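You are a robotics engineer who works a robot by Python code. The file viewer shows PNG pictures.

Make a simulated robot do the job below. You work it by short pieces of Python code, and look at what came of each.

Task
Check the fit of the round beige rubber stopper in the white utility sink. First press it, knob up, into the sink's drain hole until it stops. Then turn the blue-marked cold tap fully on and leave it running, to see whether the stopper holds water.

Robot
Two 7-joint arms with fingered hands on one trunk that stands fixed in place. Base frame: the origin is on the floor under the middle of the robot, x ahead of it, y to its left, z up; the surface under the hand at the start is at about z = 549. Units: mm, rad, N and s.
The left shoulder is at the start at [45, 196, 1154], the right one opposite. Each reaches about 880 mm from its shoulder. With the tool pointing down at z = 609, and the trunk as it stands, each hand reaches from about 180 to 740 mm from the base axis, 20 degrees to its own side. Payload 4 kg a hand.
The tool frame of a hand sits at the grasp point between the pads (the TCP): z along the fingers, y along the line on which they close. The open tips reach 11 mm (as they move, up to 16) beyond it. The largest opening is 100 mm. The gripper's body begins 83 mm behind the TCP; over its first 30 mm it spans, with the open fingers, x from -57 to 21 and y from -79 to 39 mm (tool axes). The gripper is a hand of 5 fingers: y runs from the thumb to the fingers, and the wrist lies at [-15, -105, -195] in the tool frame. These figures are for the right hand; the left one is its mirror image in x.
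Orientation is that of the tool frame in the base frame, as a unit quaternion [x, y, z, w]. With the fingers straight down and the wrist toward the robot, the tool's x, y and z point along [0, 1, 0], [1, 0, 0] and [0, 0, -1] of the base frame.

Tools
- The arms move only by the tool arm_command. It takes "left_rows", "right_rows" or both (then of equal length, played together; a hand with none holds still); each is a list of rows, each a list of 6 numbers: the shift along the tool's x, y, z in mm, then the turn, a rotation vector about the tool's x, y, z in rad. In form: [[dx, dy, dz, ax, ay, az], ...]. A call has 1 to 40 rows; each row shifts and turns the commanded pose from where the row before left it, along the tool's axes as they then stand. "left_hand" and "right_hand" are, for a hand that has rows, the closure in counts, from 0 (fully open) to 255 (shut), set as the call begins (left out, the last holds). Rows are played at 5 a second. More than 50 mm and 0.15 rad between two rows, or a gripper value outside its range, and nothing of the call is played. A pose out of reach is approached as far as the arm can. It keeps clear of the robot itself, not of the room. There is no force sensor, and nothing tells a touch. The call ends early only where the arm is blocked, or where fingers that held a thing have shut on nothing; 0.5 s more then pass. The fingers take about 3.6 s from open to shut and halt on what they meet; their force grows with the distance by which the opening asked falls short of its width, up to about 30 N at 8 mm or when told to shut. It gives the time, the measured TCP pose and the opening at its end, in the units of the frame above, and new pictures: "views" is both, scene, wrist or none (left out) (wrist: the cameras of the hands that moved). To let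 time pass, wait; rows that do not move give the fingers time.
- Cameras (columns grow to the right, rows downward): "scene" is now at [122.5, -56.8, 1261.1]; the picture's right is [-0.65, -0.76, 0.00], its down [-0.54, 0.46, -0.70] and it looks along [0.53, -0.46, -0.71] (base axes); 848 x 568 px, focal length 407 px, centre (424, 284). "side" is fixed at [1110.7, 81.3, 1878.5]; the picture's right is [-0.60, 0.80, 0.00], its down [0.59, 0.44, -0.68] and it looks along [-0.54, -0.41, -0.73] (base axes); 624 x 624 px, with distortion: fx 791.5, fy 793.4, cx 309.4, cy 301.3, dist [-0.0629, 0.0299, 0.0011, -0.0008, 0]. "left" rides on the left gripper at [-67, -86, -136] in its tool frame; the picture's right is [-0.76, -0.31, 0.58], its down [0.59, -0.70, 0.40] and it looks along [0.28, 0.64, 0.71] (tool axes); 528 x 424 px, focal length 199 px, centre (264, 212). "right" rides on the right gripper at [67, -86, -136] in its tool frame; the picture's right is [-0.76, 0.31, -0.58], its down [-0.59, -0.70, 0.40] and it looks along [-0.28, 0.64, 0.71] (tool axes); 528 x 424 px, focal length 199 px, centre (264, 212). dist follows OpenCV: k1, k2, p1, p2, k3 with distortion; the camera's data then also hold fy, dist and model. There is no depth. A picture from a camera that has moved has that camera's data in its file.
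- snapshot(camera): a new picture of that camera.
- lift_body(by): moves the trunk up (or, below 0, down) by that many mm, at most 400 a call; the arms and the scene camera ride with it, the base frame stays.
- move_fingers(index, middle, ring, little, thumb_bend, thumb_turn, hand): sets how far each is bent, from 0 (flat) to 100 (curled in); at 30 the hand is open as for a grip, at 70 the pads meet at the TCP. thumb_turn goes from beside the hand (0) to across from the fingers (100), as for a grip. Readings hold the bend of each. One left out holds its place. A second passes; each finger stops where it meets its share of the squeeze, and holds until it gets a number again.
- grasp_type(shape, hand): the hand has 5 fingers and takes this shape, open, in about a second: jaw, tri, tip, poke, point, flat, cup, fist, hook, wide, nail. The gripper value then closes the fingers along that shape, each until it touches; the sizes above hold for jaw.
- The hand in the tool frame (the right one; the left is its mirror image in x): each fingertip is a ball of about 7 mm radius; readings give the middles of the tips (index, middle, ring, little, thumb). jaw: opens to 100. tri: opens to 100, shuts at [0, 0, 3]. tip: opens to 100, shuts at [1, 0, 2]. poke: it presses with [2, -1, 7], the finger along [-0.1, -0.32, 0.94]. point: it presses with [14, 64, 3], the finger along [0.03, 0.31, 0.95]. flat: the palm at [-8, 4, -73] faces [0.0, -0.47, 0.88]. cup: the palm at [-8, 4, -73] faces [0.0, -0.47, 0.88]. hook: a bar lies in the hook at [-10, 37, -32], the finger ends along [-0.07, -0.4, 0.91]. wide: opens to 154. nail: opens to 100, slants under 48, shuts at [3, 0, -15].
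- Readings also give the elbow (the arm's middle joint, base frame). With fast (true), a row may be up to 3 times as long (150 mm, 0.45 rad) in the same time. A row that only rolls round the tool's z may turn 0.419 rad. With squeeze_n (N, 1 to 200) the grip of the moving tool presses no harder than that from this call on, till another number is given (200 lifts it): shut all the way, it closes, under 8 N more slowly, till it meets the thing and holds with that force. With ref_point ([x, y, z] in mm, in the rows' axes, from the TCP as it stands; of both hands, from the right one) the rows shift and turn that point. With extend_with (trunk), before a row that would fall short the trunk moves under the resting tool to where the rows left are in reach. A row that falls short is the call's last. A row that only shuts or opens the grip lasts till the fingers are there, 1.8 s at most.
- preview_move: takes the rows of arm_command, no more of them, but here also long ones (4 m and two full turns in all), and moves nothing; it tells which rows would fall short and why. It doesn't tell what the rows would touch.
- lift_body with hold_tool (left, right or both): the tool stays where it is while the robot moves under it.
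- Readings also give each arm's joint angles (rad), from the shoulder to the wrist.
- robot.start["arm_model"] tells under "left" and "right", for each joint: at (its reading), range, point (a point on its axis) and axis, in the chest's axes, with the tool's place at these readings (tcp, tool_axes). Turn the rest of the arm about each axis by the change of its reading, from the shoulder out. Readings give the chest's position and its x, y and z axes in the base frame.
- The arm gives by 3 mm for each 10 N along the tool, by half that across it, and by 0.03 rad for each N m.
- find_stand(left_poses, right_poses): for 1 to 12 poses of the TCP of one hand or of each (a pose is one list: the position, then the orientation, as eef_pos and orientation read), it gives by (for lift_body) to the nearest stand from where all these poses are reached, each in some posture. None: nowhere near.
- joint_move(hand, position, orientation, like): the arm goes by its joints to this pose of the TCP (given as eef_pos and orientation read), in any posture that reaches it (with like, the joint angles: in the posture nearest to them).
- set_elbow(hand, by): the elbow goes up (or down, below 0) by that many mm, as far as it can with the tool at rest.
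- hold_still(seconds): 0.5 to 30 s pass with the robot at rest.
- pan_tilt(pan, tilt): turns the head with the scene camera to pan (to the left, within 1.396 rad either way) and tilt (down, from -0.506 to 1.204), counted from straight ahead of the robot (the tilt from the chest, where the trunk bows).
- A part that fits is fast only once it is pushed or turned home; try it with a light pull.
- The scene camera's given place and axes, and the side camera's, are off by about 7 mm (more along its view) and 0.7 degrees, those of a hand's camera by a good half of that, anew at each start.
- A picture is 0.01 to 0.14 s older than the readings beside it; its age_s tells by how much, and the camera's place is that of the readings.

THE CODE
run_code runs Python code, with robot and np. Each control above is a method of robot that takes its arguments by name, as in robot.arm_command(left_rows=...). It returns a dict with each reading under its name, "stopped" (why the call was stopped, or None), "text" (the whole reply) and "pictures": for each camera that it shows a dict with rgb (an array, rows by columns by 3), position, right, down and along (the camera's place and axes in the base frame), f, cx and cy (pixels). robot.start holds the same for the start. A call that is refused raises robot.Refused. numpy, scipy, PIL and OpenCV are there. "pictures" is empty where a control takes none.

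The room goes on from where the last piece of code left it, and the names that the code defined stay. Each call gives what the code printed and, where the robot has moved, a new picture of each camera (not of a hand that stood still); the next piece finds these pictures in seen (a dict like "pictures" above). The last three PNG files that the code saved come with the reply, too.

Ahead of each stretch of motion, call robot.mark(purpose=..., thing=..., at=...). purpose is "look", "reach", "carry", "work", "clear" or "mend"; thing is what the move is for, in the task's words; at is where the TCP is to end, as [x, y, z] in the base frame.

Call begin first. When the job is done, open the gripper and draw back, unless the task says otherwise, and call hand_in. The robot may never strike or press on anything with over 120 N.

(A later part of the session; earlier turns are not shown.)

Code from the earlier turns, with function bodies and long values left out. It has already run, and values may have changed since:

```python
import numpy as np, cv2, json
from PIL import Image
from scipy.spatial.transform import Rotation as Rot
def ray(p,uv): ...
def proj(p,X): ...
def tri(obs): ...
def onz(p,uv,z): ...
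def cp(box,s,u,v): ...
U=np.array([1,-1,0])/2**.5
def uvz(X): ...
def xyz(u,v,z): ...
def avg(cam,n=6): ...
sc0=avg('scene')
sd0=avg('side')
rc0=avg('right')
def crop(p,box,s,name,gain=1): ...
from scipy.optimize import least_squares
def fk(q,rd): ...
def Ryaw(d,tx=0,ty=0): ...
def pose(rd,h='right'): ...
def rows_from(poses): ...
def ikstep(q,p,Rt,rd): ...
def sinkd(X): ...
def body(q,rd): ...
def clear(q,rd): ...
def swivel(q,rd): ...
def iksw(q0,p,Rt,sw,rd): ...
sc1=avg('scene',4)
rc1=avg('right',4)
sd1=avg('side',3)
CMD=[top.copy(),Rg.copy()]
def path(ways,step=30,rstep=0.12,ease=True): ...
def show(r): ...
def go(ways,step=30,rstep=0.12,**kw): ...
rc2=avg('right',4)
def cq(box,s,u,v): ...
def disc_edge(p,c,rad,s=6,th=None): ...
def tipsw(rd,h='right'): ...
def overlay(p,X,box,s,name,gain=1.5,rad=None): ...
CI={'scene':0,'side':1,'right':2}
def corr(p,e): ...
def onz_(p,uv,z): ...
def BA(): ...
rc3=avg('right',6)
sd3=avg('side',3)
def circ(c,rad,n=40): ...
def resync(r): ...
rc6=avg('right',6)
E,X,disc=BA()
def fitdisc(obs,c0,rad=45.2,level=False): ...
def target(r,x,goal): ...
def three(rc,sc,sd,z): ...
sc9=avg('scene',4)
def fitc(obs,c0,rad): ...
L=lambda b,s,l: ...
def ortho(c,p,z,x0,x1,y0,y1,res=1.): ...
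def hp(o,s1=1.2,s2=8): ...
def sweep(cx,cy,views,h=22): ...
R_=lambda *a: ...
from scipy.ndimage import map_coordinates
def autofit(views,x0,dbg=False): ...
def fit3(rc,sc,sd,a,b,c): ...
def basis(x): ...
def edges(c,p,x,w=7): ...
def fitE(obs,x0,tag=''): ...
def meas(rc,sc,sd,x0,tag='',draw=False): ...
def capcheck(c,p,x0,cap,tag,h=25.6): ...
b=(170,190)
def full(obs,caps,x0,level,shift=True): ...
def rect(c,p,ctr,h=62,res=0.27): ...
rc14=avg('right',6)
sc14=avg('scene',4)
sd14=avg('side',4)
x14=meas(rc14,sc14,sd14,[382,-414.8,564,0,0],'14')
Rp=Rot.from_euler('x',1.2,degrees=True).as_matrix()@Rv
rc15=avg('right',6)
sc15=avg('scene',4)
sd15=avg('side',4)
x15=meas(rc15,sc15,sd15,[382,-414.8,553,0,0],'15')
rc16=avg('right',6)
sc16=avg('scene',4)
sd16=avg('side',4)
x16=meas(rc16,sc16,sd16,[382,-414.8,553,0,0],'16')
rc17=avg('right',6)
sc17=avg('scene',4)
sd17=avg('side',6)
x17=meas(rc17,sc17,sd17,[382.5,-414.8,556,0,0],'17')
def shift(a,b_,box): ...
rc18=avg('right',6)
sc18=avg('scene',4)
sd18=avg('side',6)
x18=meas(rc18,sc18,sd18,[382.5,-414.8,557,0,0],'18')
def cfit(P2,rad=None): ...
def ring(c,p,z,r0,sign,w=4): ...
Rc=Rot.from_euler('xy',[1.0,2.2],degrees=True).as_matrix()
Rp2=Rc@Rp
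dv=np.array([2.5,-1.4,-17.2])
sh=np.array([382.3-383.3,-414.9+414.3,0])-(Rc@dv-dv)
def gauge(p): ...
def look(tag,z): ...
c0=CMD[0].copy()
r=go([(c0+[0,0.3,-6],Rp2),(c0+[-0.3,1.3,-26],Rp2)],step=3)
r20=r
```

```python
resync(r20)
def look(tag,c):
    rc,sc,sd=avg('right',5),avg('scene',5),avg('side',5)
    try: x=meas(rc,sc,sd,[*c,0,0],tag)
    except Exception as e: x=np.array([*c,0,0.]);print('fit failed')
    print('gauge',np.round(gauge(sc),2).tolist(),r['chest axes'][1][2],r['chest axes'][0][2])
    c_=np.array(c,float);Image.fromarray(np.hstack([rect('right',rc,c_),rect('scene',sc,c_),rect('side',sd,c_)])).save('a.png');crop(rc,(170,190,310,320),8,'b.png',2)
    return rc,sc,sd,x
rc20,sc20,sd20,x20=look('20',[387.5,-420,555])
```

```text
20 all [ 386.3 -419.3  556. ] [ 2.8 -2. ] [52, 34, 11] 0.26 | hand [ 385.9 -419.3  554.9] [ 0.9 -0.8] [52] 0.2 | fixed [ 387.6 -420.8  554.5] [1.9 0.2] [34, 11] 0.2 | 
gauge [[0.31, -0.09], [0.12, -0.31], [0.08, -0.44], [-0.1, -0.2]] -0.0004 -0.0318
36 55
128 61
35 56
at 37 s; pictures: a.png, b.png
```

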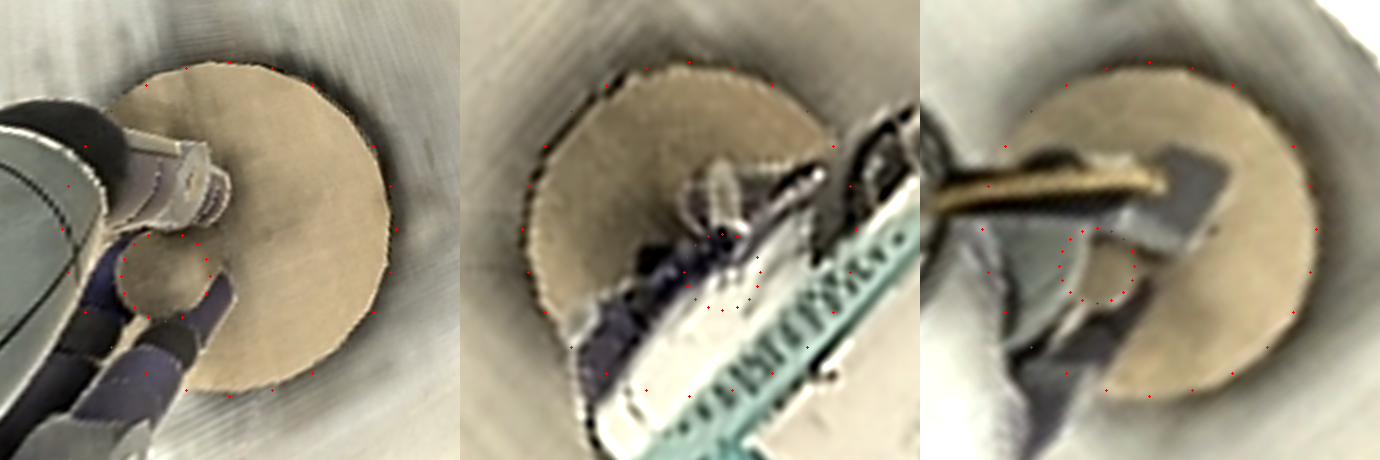

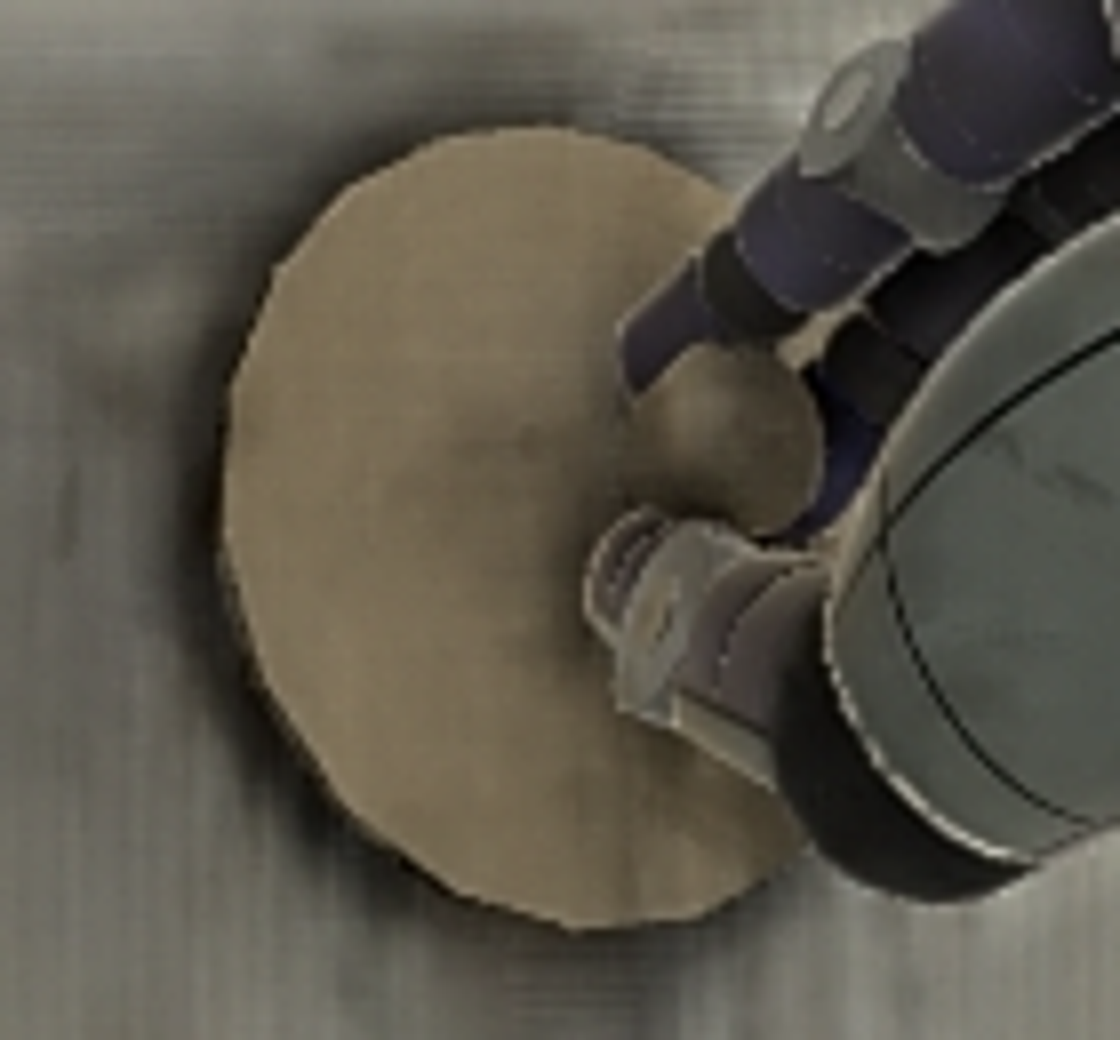

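```python
robot.mark(purpose='work',thing='rubber stopper',at=[387,-419,576])
def quick(tag,c):
    rc,sc,sd=avg('right',3),avg('scene',3),avg('side',3)
    try: x=meas(rc,sc,sd,[*c,0,0],tag)
    except Exception as e: x=np.array([*c,0,0.]);print('fit failed')
    print('   gauge',np.round(gauge(sc),2).tolist(),r['chest axes'][1][2],r['chest axes'][0][2],'disc',shift(sd20,sd,(300,430,355,450)),'hand',shift(sd20,sd,(310,372,340,402)))
    return rc,sc,sd,x
def nudge(d,n=1):
    global r
    ps=path([(CMD[0]+np.array(d,float),CMD[1])],step=np.linalg.norm(d)/n+1e-3);r=robot.arm_command(right_rows=rows_from(ps));CMD[0],CMD[1]=ps[-1]
    print(r['clock'],r['stopped'],'cmd',CMD[0].round(1),'err',(pose(r)[0]-CMD[0]).round(1));return r
log=[]
for dz in (2.2,1.3):
    nudge([0,0,dz]);log.append(quick('up',[386.7,-420,555.5]))
    if r['chest axes'][1][2]>=0.0003: break
```

```text
37.8 None cmd [ 386.7 -419.3  574.4] err [-2.8  0.8 -0.9]
up all [ 386.1 -419.2  556.7] [ 2.  -0.6] [53, 33, 10] 0.25 | hand [ 385.8 -419.3  555.6] [-0.1  0.4] [53] 0.2 | fixed [ 386.9 -420.   556.7] [0.4 0.6] [33, 10] 0.11 | 
   gauge [[-0.03, -0.25], [-0.19, -0.2], [-0.2, -0.06], [0.11, -0.29]] 0.0003 -0.0323 disc [ 1.14 -0.62] hand [ 0.73 -1.06]
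at 38 s; pictures: scene, side
```

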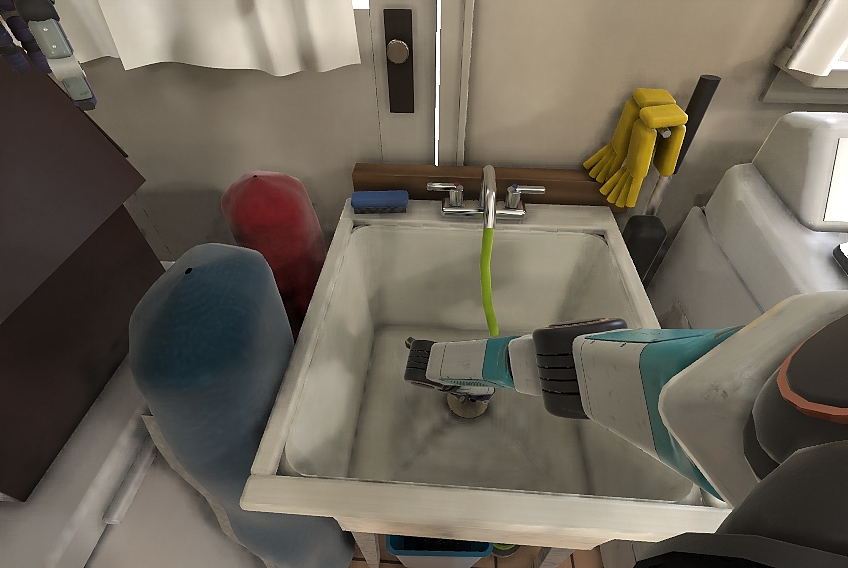

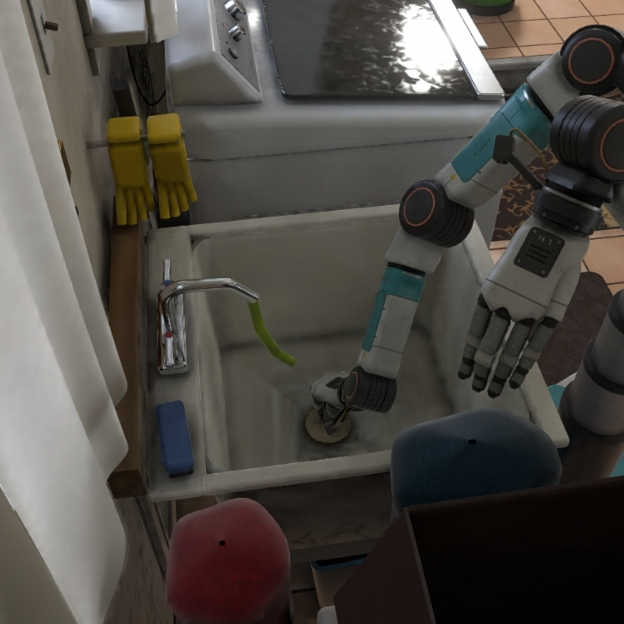

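```python
robot.mark(purpose='mend',thing='rubber stopper',at=[382,-414,570])
sh=np.array([-4.1,4.9,0]);c0=CMD[0]+sh;Rq=CMD[1]
r=go([(CMD[0]+sh*0.3+[0,0,10],Rq),(c0+[0,0,21],Rq),(c0+[0,0,23],Rq),(c0+[0,0,13],Rq),(c0+[0,0,5],Rq),(c0+[0,0,1],Rq),(c0+[0,0,-3],Rq),(c0-2.5*U+[0,0,-12],Rq)],step=12)
cN=c0.copy()
r21=r;rc21,sc21,sd21,x21=look('21',[382.4,-414.9,555])
```

```text
t 39.8 stop None pos [ 381.  -413.8  570.7] uvz [562.  -23.2 570.7] err [ 0.2 -1.2  8.3] [-0.005 -0.005 -0.002] w 10.9
 bend [67.0, 71.0, 100.0, 100.0, 66.0, 100.0] [[8.2, 12.0, 3.4], [-9.6, 6.9, 2.0], [-22.3, -19.2, -55.3], [-32.3, -17.7, -63.1], [-0.7, -12.7, 3.4]]
 q [0.494, 0.527, -1.07, 0.791, 0.422, -1.265, 2.36] sw 79 elbow [ 373.1 -114.6  994.8] chest [8.3, 0.1, 1265.2]
  {'upper': (103, 269), 'elbow': (88, 254), 'fore': (97, 126), 'wrist': (99, 109), 'hand': (110, 47), 'cam': (94, 126)}
21 all [ 382.3 -414.7  555. ] [-1.3  1.7] [56, 27, 18] 0.17 | hand [ 382.2 -414.8  554.8] [-1.4  1.8] [56] 0.13 | fixed [ 382.4 -414.8  554. ] [2.1 2.7] [27, 18] 0.17 | 
gauge [[1.08, 0.64], [0.43, -0.36], [0.5, -1.19], [-0.67, 0.35]] -0.001 -0.031
36 55
128 61
34 56
at 40 s; pictures: scene, right, side, a.png, b.png
```

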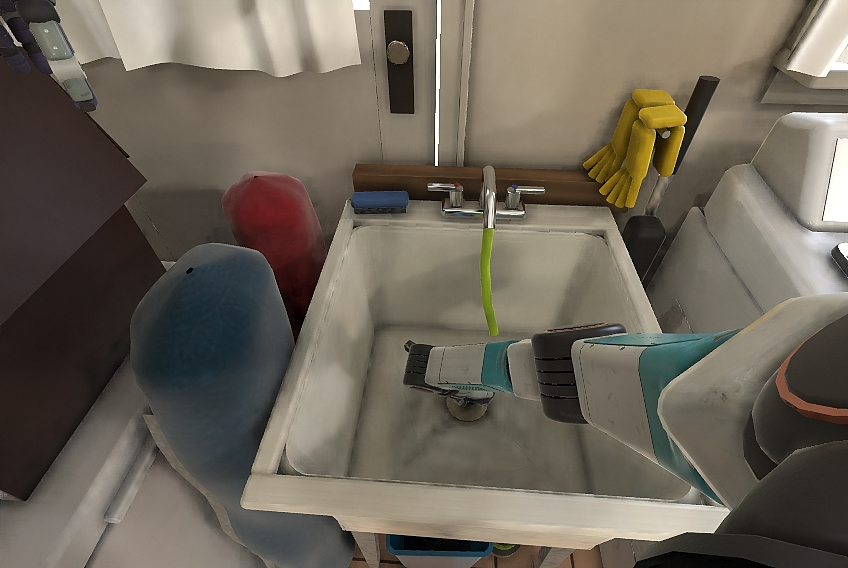

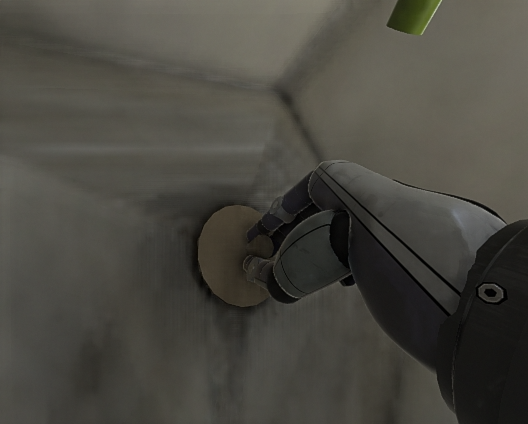

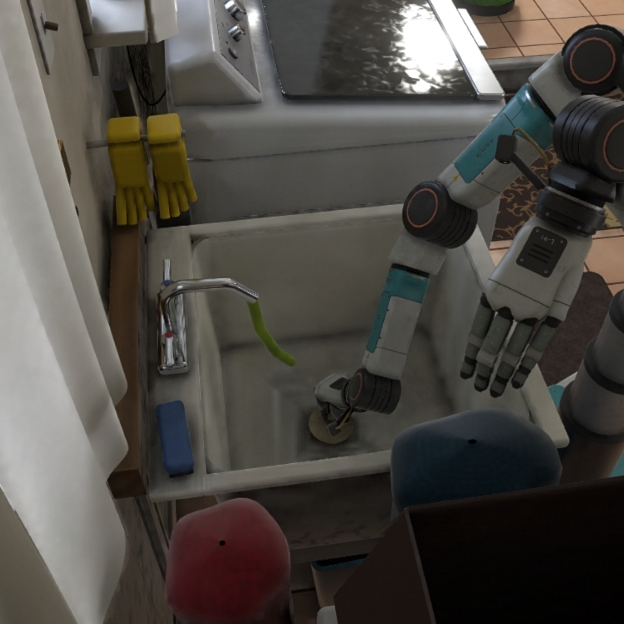

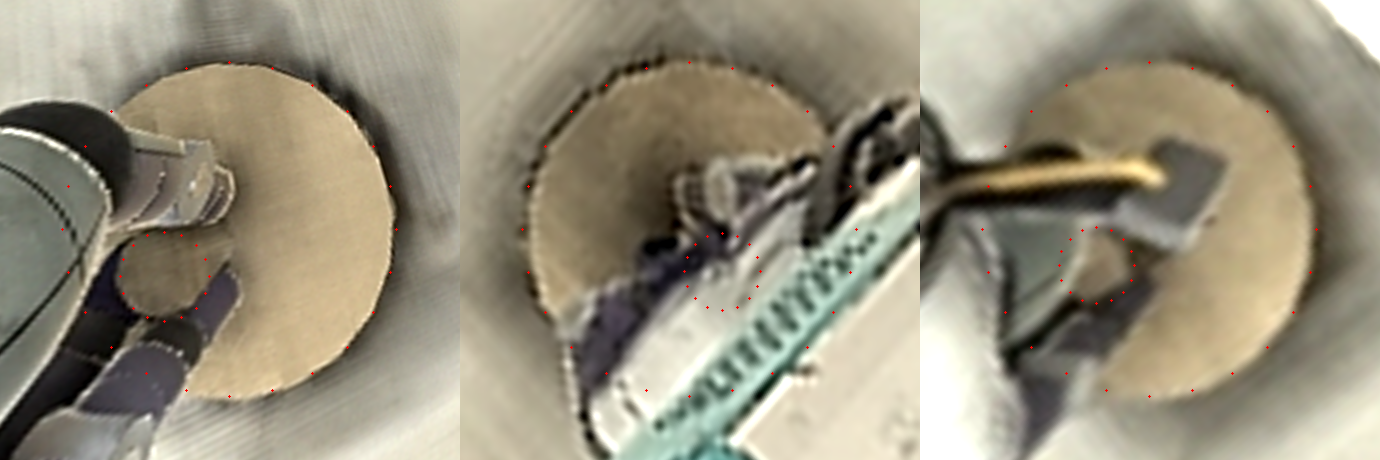

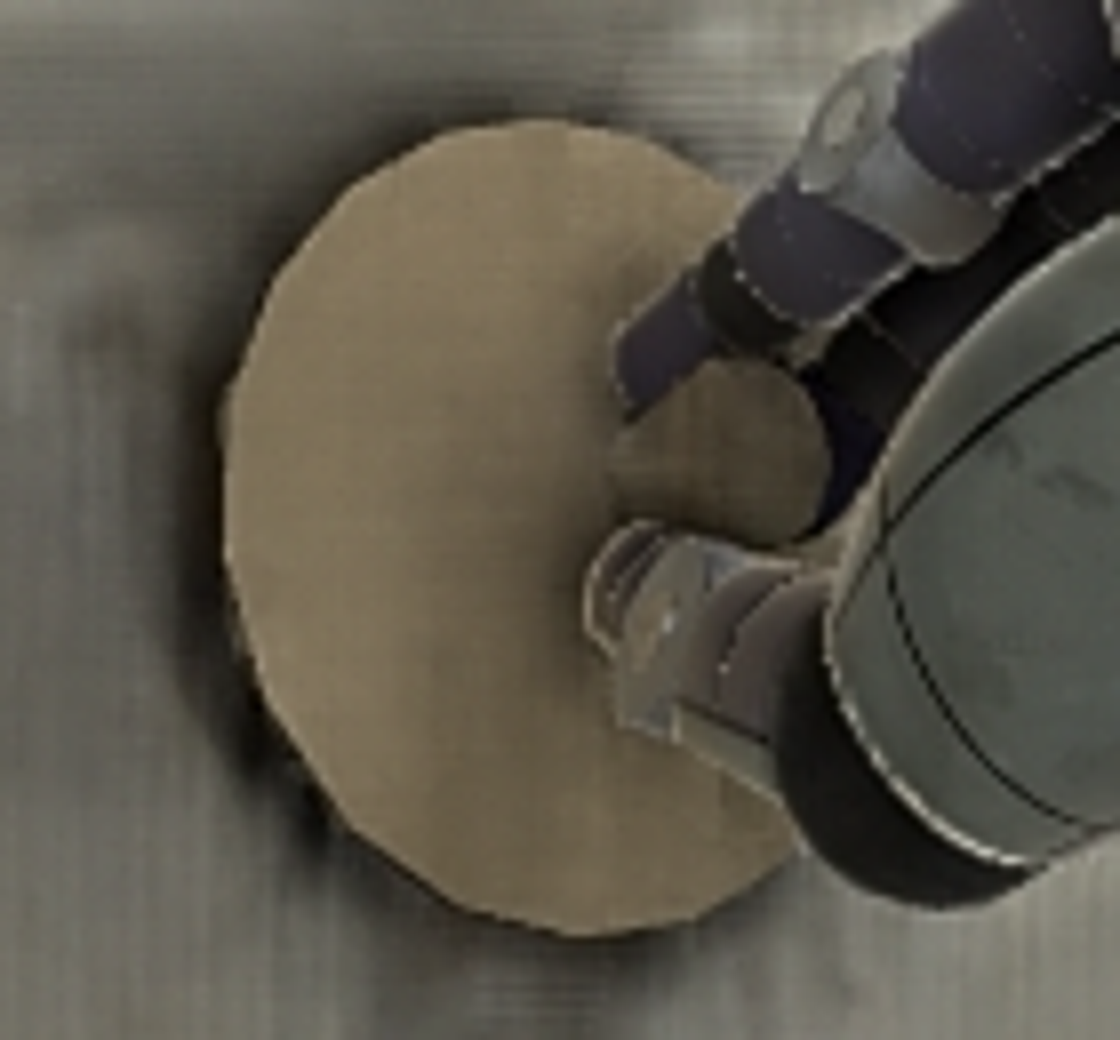

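```python
robot.mark(purpose='work',thing='rubber stopper',at=[382,-414,573])
def quick(tag,c):
    rc,sc,sd=avg('right',3),avg('scene',4),avg('side',4)
    try: x=meas(rc,sc,sd,[*c,0,0],tag)
    except Exception as e: x=np.array([*c,0,0.]);print('fit failed')
    g=np.array(gauge(sc));load=(g[0,0]-g[3,0]+g[0,1]-g[2,1]+g[2,0]+g[3,1])
    print('   load',load.round(2),g.round(2).tolist(),r['chest axes'][1][2],r['chest axes'][0][2],'disc',shift(sd21,sd,(303,432,360,450)),'hand',shift(sd21,sd,(313,372,345,402)),'in hand',shift(rc21,rc,(190,200,245,310)))
    return rc,sc,sd,x,load
nudge(cN-0.6*U+[0,0,-4]-CMD[0],3);log.append(quick('a',[382.4,-414.9,555]))
nudge([0,0,1.0]);log.append(quick('b',[382.4,-414.9,555]))
```

```text
40.7 None cmd [ 382.2 -414.   570.4] err [-1.4  0.5  0.7]
a all [ 382.2 -414.4  555.9] [-1.6  0.7] [55, 28, 21] 0.19 | hand [ 382.  -414.5  555.6] [-1.7  1. ] [55] 0.16 | fixed [ 382.9 -414.7  555.3] [0.4 1.3] [28, 21] 0.1 | 
   load -0.25 [[0.17, -0.22], [-0.03, -0.26], [-0.04, -0.24], [0.18, -0.22]] 0.0 -0.0322 disc [-0.04 -0.19] hand [-0.18 -0.24] in hand [ 0.   -0.77]
41.4 None cmd [ 382.2 -414.   571.4] err [-4.   0.7  0.9]
b all [ 381.8 -414.4  555.6] [-1.5  0.8] [56, 26, 22] 0.18 | hand [ 381.6 -414.4  555.3] [-1.7  1.1] [56] 0.18 | fixed [ 382.3 -414.5  555.8] [0.8 1.1] [26, 22] 0.14 | 
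   load -0.18 [[0.19, -0.19], [-0.02, -0.19], [-0.03, -0.2], [0.14, -0.21]] 0.0 -0.0322 disc [ 0.07 -0.28] hand [ 0.21 -0.37] in hand [-0.05 -1.22]
at 41 s; pictures: scene, side
```

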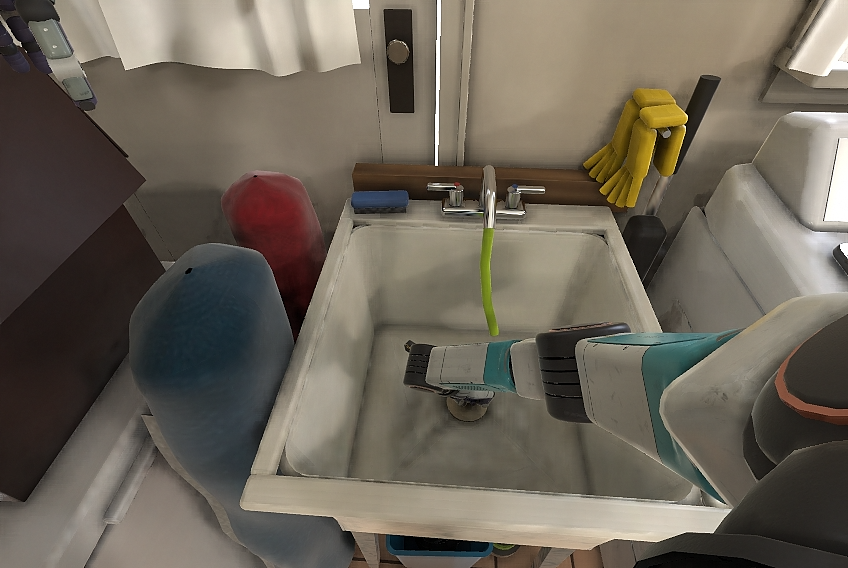

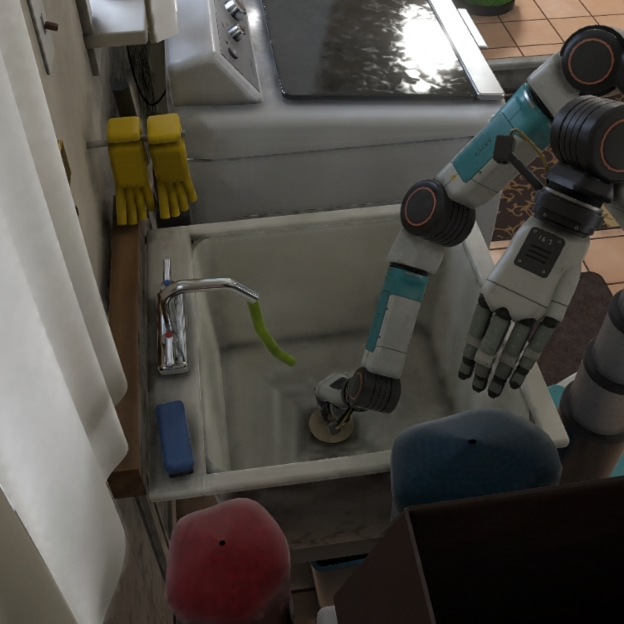

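```python
for i in range(3):
    nudge([0,0,0.9]);log.append(quick('c%d'%i,[382.4,-414.9,556]))
    if log[-1][4]<-1.3 or shift(sd21,log[-1][2],(303,432,360,450))[1]<-0.62: break
```

```text
42.1 None cmd [ 382.2 -414.   572.3] err [-3.7  0.9  0.4]
c0 all [ 381.6 -413.5  556. ] [-0.3  0.3] [54, 31, 23] 0.28 | hand [ 381.2 -413.5  555.2] [-1.   1.3] [54] 0.23 | fixed [ 382.7 -414.2  555.6] [-0.9  1.4] [31, 23] 0.18 | 
   load -0.18 [[0.16, -0.1], [-0.06, -0.21], [-0.07, -0.17], [0.12, -0.22]] 0.0002 -0.0323 disc [ 0.3  -0.16] hand [ 0.25 -0.35] in hand [-0.27 -0.76]
42.7 None cmd [ 382.2 -414.   573.2] err [-3.8  0.5 -0.5]
c1 all [ 381.5 -414.   555.7] [-0.3  0.8] [57, 28, 24] 0.24 | hand [ 381.4 -414.   555.4] [-1.   1.2] [57] 0.2 | fixed [ 382.2 -414.6  556.1] [0.6 1.9] [28, 24] 0.16 | 
   load -0.35 [[0.12, -0.14], [-0.07, -0.2], [-0.07, -0.11], [0.15, -0.22]] 0.0001 -0.0323 disc [ 0.14 -0.21] hand [ 0.05 -0.46] in hand [-0.27 -0.78]
43.3 None cmd [ 382.2 -414.   574.1] err [-3.1  1.1  1.3]
c2 all [ 382.5 -413.8  557.2] [0.3 1. ] [56, 33, 24] 0.18 | hand [ 382.4 -413.7  557. ] [-0.2  1.4] [56] 0.18 | fixed [ 382.7 -414.2  557.2] [0.5 1.7] [33, 24] 0.15 | 
   load -0.33 [[0.13, -0.1], [-0.08, -0.17], [-0.11, -0.11], [0.14, -0.22]] 0.0002 -0.0323 disc [ 0.14 -0.31] hand [-0.08 -0.72] in hand [-0.02 -0.41]
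at 43 s; pictures: scene, side
```

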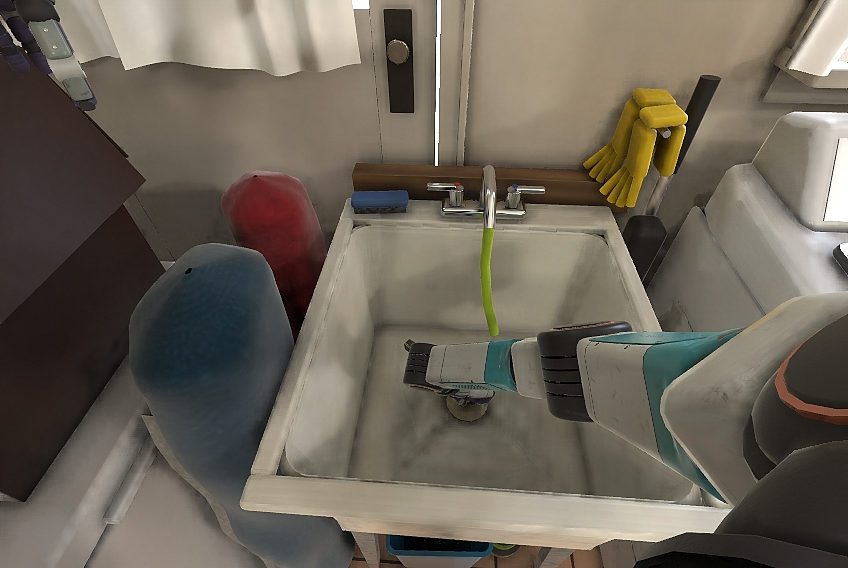

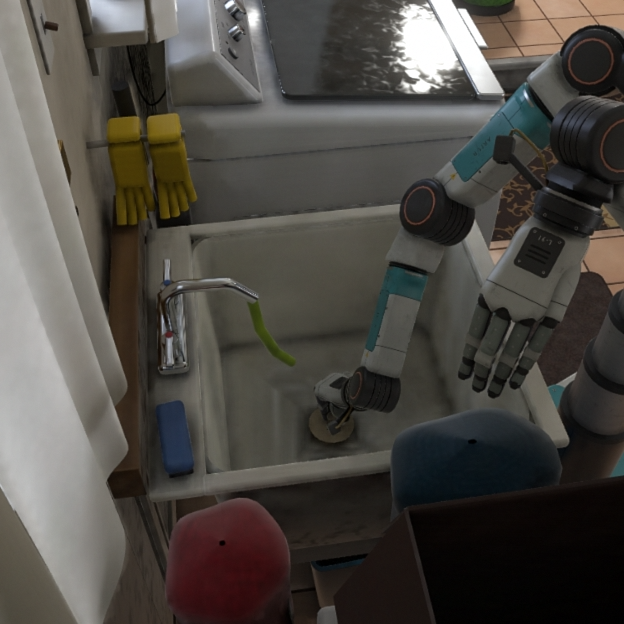

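```python
print('in-hand px per mm of drop',proj(rc21,[382,-415,554])-proj(rc21,[382,-415,555]))
for i in range(2):
    nudge([0,0,0.9]);log.append(quick('d%d'%i,[382.4,-414.9,556]));print(r['right_fingertips'],r['right_joint angles'])
    if log[-1][4]<-1.3 or shift(sd21,log[-1][2],(303,432,360,450))[1]<-0.62: break
ims=[np.array(crop(p,(300,395,360,455),7,'c.png',2.3)) for p in (sd21,log[1][2],log[-1][2])]+[np.array(crop(p,(190,200,295,305),4,'c.png',2.3)) for p in (rc21,log[1][0],log[-1][0])]
Image.fromarray(np.vstack([np.hstack(ims[:3]),np.hstack(ims[3:])])).save('c.png')
```

```text
in-hand px per mm of drop [-0.61231058  0.23471803]
43.8 None cmd [ 382.2 -414.   575. ] err [-1.4  0.3 -0.8]
d0 all [ 381.6 -415.3  556.9] [-0.5  1.1] [51, 27, 18] 0.23 | hand [ 381.3 -415.5  556.5] [-0.6  1.5] [51] 0.22 | fixed [ 382.2 -414.9  557.6] [0.2 1.2] [27, 18] 0.24 | 
   load -0.29 [[0.14, -0.09], [-0.09, -0.18], [-0.09, -0.11], [0.15, -0.21]] 0.0002 -0.0323 disc [-0.04 -0.68] hand [-0.26 -1.25] in hand [-0.3  -0.28]
[[8.9, 11.2, 2.7], [-9.6, 6.9, 2.0], [-22.3, -19.2, -55.3], [-32.3, -17.7, -63.1], [-1.2, -11.1, 3.2]] [0.485, 0.548, -1.063, 0.833, 0.426, -1.281, 2.358]
at 44 s; pictures: scene, side, c.png
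```

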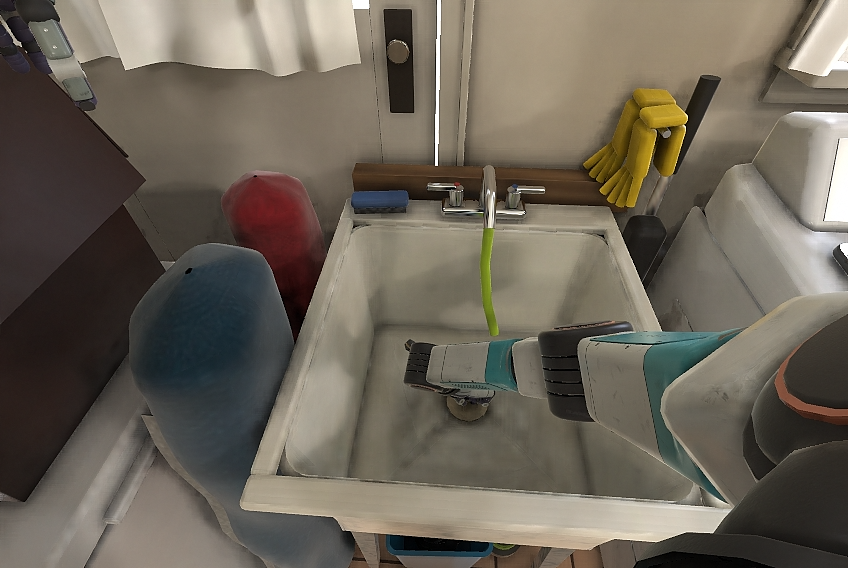

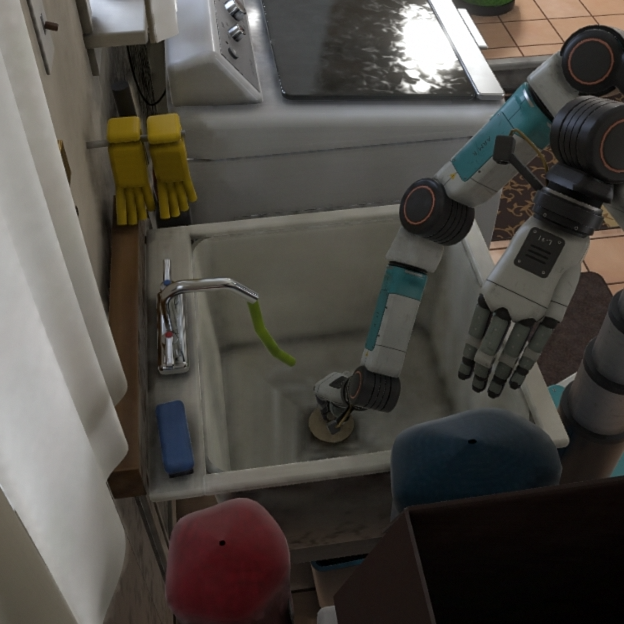

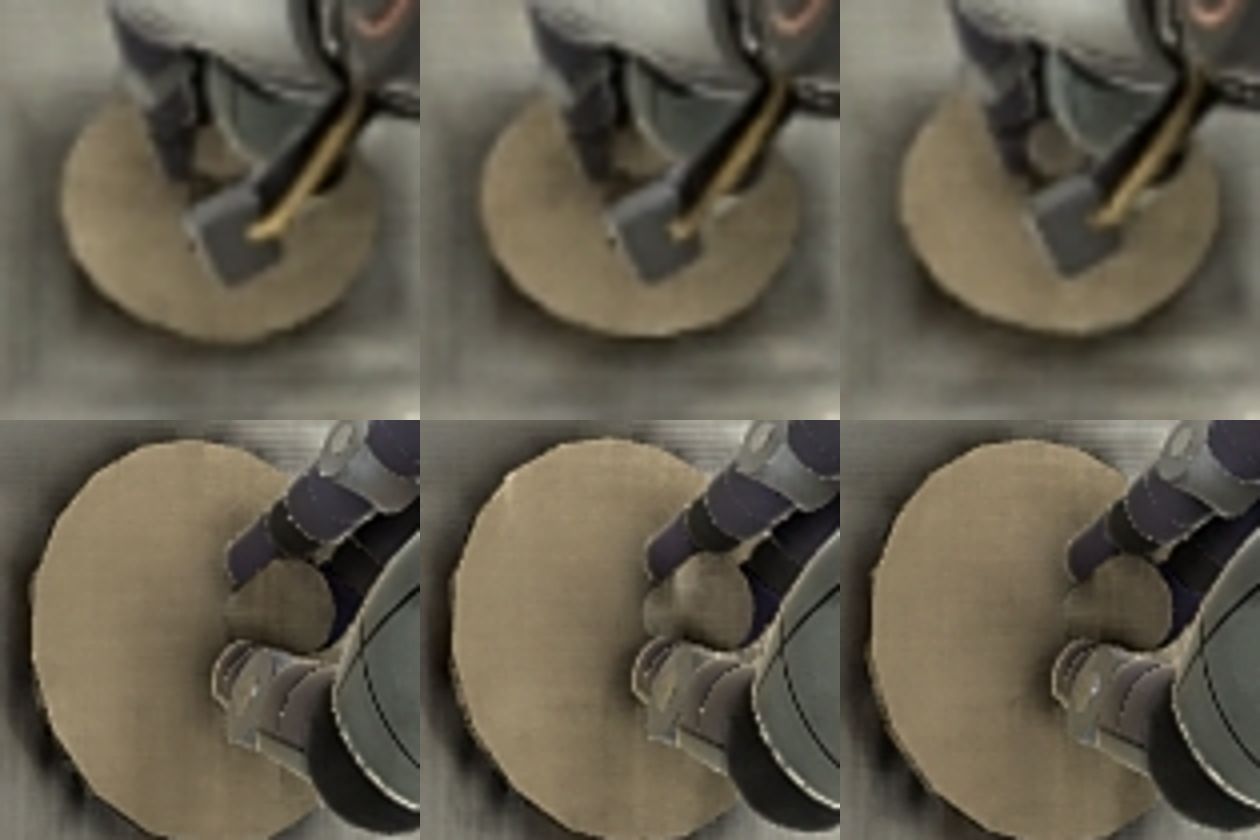

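```python
robot.mark(purpose='mend',thing='rubber stopper',at=[375,-403,570])
Rq=CMD[1];cC=np.array([382.2,-414.0,567.0])
s=np.linspace(0,1,39)[1:]**0.58;rad=14*s;ang=2*np.pi*3.5*s+np.radians(120-3.5*360)
ways=[(cC+[0,0,3],Rq),(cC,Rq)]+[(cC+[a*np.cos(t),a*np.sin(t),0],Rq) for a,t in zip(rad,ang)]
r=go(ways,step=20)
p=pose(r)[0]
r22=r;rc22,sc22,sd22,x22=look('22',[p[0]+2,p[1]-1,555])
```

```text
t 52.3 stop None pos [ 377.8 -402.8  571. ] uvz [552.  -17.7 571. ] err [ 2.6 -0.9  4. ] [-0.008 -0.017  0.002] w 5.5
 bend [67.0, 70.0, 100.0, 100.0, 67.0, 100.0] [[9.0, 10.9, 4.0], [-8.5, 7.9, 3.2], [-23.2, -19.4, -52.6], [-32.5, -17.2, -60.5], [-6.3, -10.7, 1.9]]
 q [0.476, 0.534, -1.075, 0.846, 0.407, -1.288, 2.4] sw 78 elbow [ 370.  -121.3  993.5] chest [11.2, 0.5, 1265.5]
  {'upper': (101, 270), 'elbow': (86, 255), 'fore': (94, 138), 'wrist': (94, 122), 'hand': (104, 58), 'cam': (87, 136)}
22 all [ 381.2 -403.   555.8] [-3.4  1.2] [50, 27, 16] 0.25 | hand [ 381.1 -403.   555.3] [-4.3  1.4] [50] 0.21 | fixed [ 381.5 -403.2  556.4] [-1.8  2.3] [27, 16] 0.15 | 
gauge [[0.19, 0.07], [0.23, -0.29], [0.23, -0.45], [-0.01, -0.06]] -0.0004 -0.032
37 55
128 62
34 56
at 52 s; pictures: scene, right, side, a.png, b.png
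```

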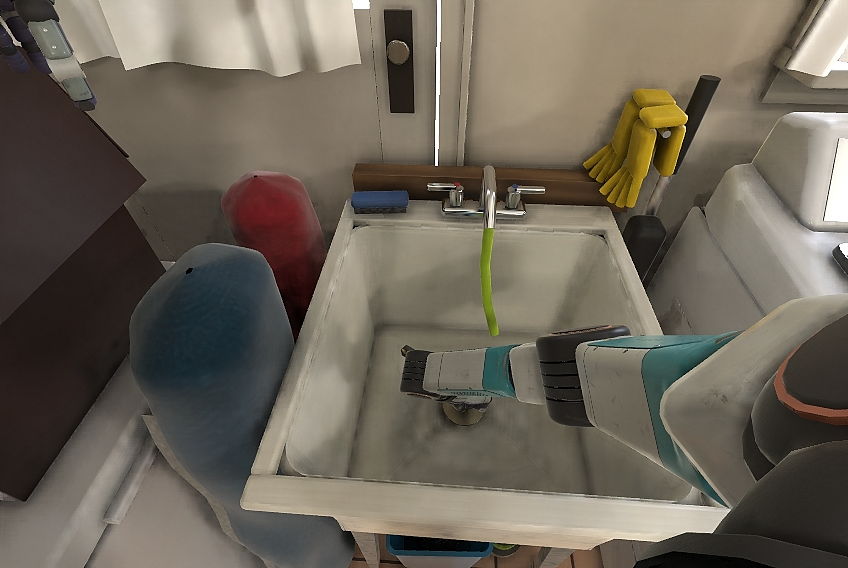

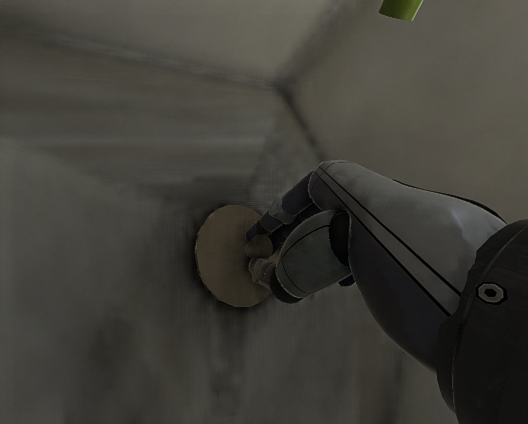

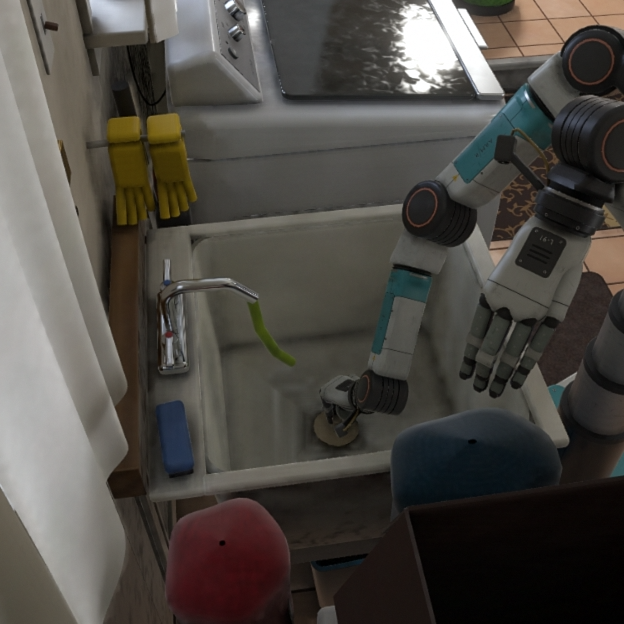

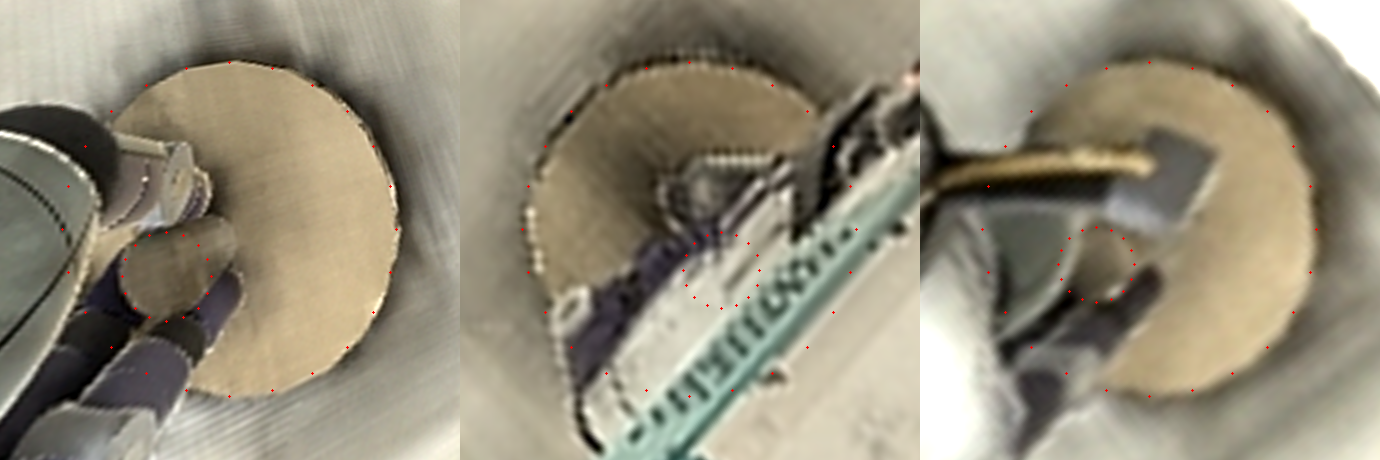

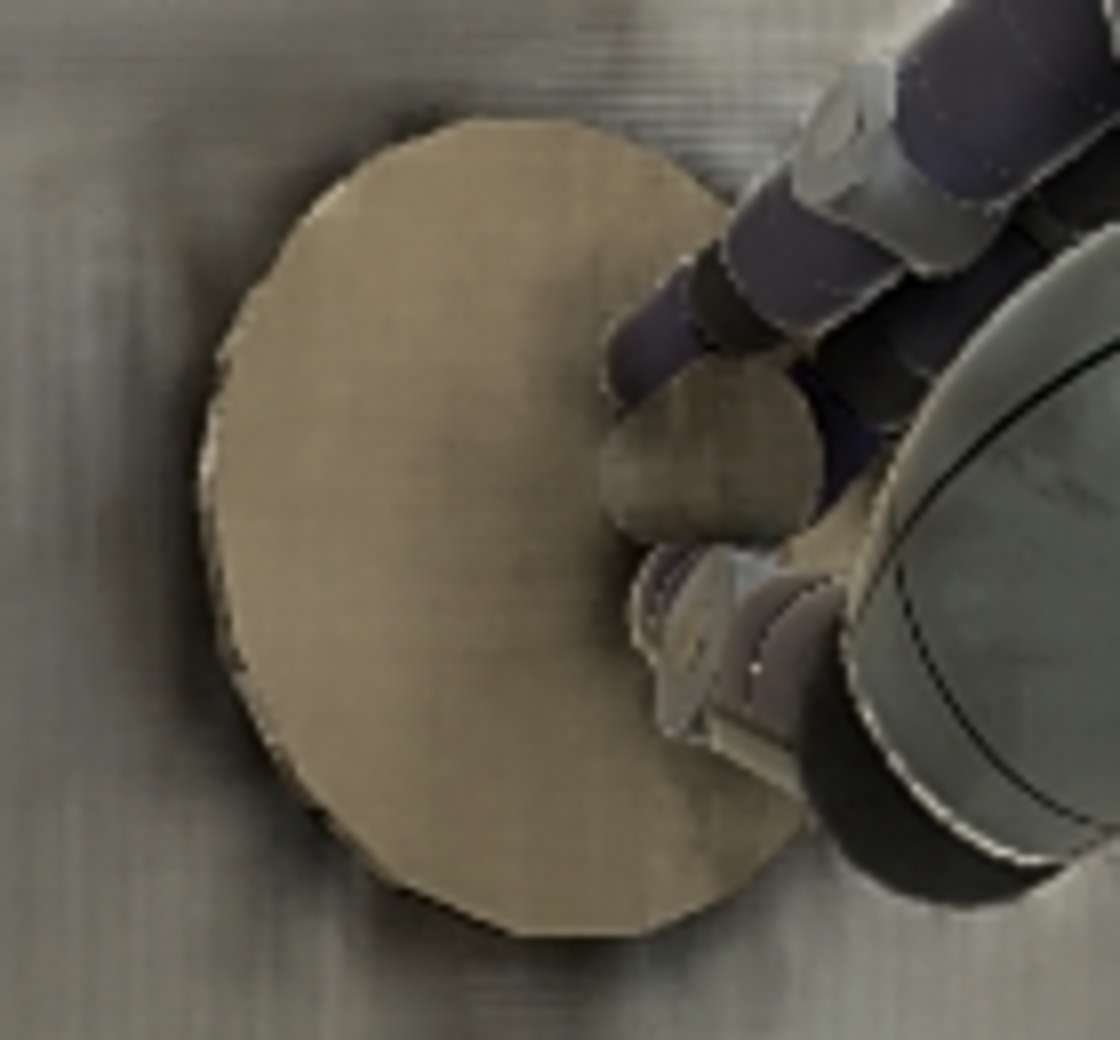

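```python
robot.mark(purpose='mend',thing='rubber stopper',at=[381,-402,572])
ps=path([([379.5,-402.3,570.5],Rq),([382.3,-402.3,572.6],Rq)])
r=robot.arm_command(right_rows=rows_from(ps)+[[0]*6],right_hand=200);CMD[0],CMD[1]=ps[-1];show(r)
r23=r;rc23,sc23,sd23,x23=look('23',[381.2,-403,555.5]);Image.open('a.png').save('c.png')
```

```text
t 53.4 stop None pos [ 380.2 -401.6  571.5] uvz [552.8 -15.1 571.5] err [-2.1  0.7 -1.1] [-0.003 -0.006 -0.   ] w 20.0
 bend [59.0, 61.0, 98.0, 100.0, 61.0, 100.0] [[8.7, 18.9, 3.8], [-8.0, 19.2, 3.8], [-22.8, -18.4, -48.4], [-31.9, -18.3, -57.4], [-3.0, -17.7, 1.9]]
 q [0.485, 0.527, -1.072, 0.829, 0.415, -1.29, 2.382] sw 78 elbow [ 372.9 -120.7  992.1] chest [11.5, -0.2, 1265.4]
  {'upper': (102, 269), 'elbow': (87, 254), 'fore': (95, 137), 'wrist': (92, 120), 'hand': (102, 56), 'cam': (85, 137)}
23 all [ 381.9 -402.   555.9] [1.2 0.3] [47, 11, 6] 0.22 | hand [ 381.9 -401.9  555.6] [0.5 0.8] [47] 0.19 | fixed [ 382.4 -403.2  555.5] [1. 2.] [11, 6] 0.07 | 
gauge [[-0.19, -0.12], [-0.03, -0.19], [-0.0, -0.22], [0.13, -0.19]] 0.0002 -0.0323
36 54
129 62
34 57
at 54 s; pictures: scene, right, side, a.png, b.png, c.png
```

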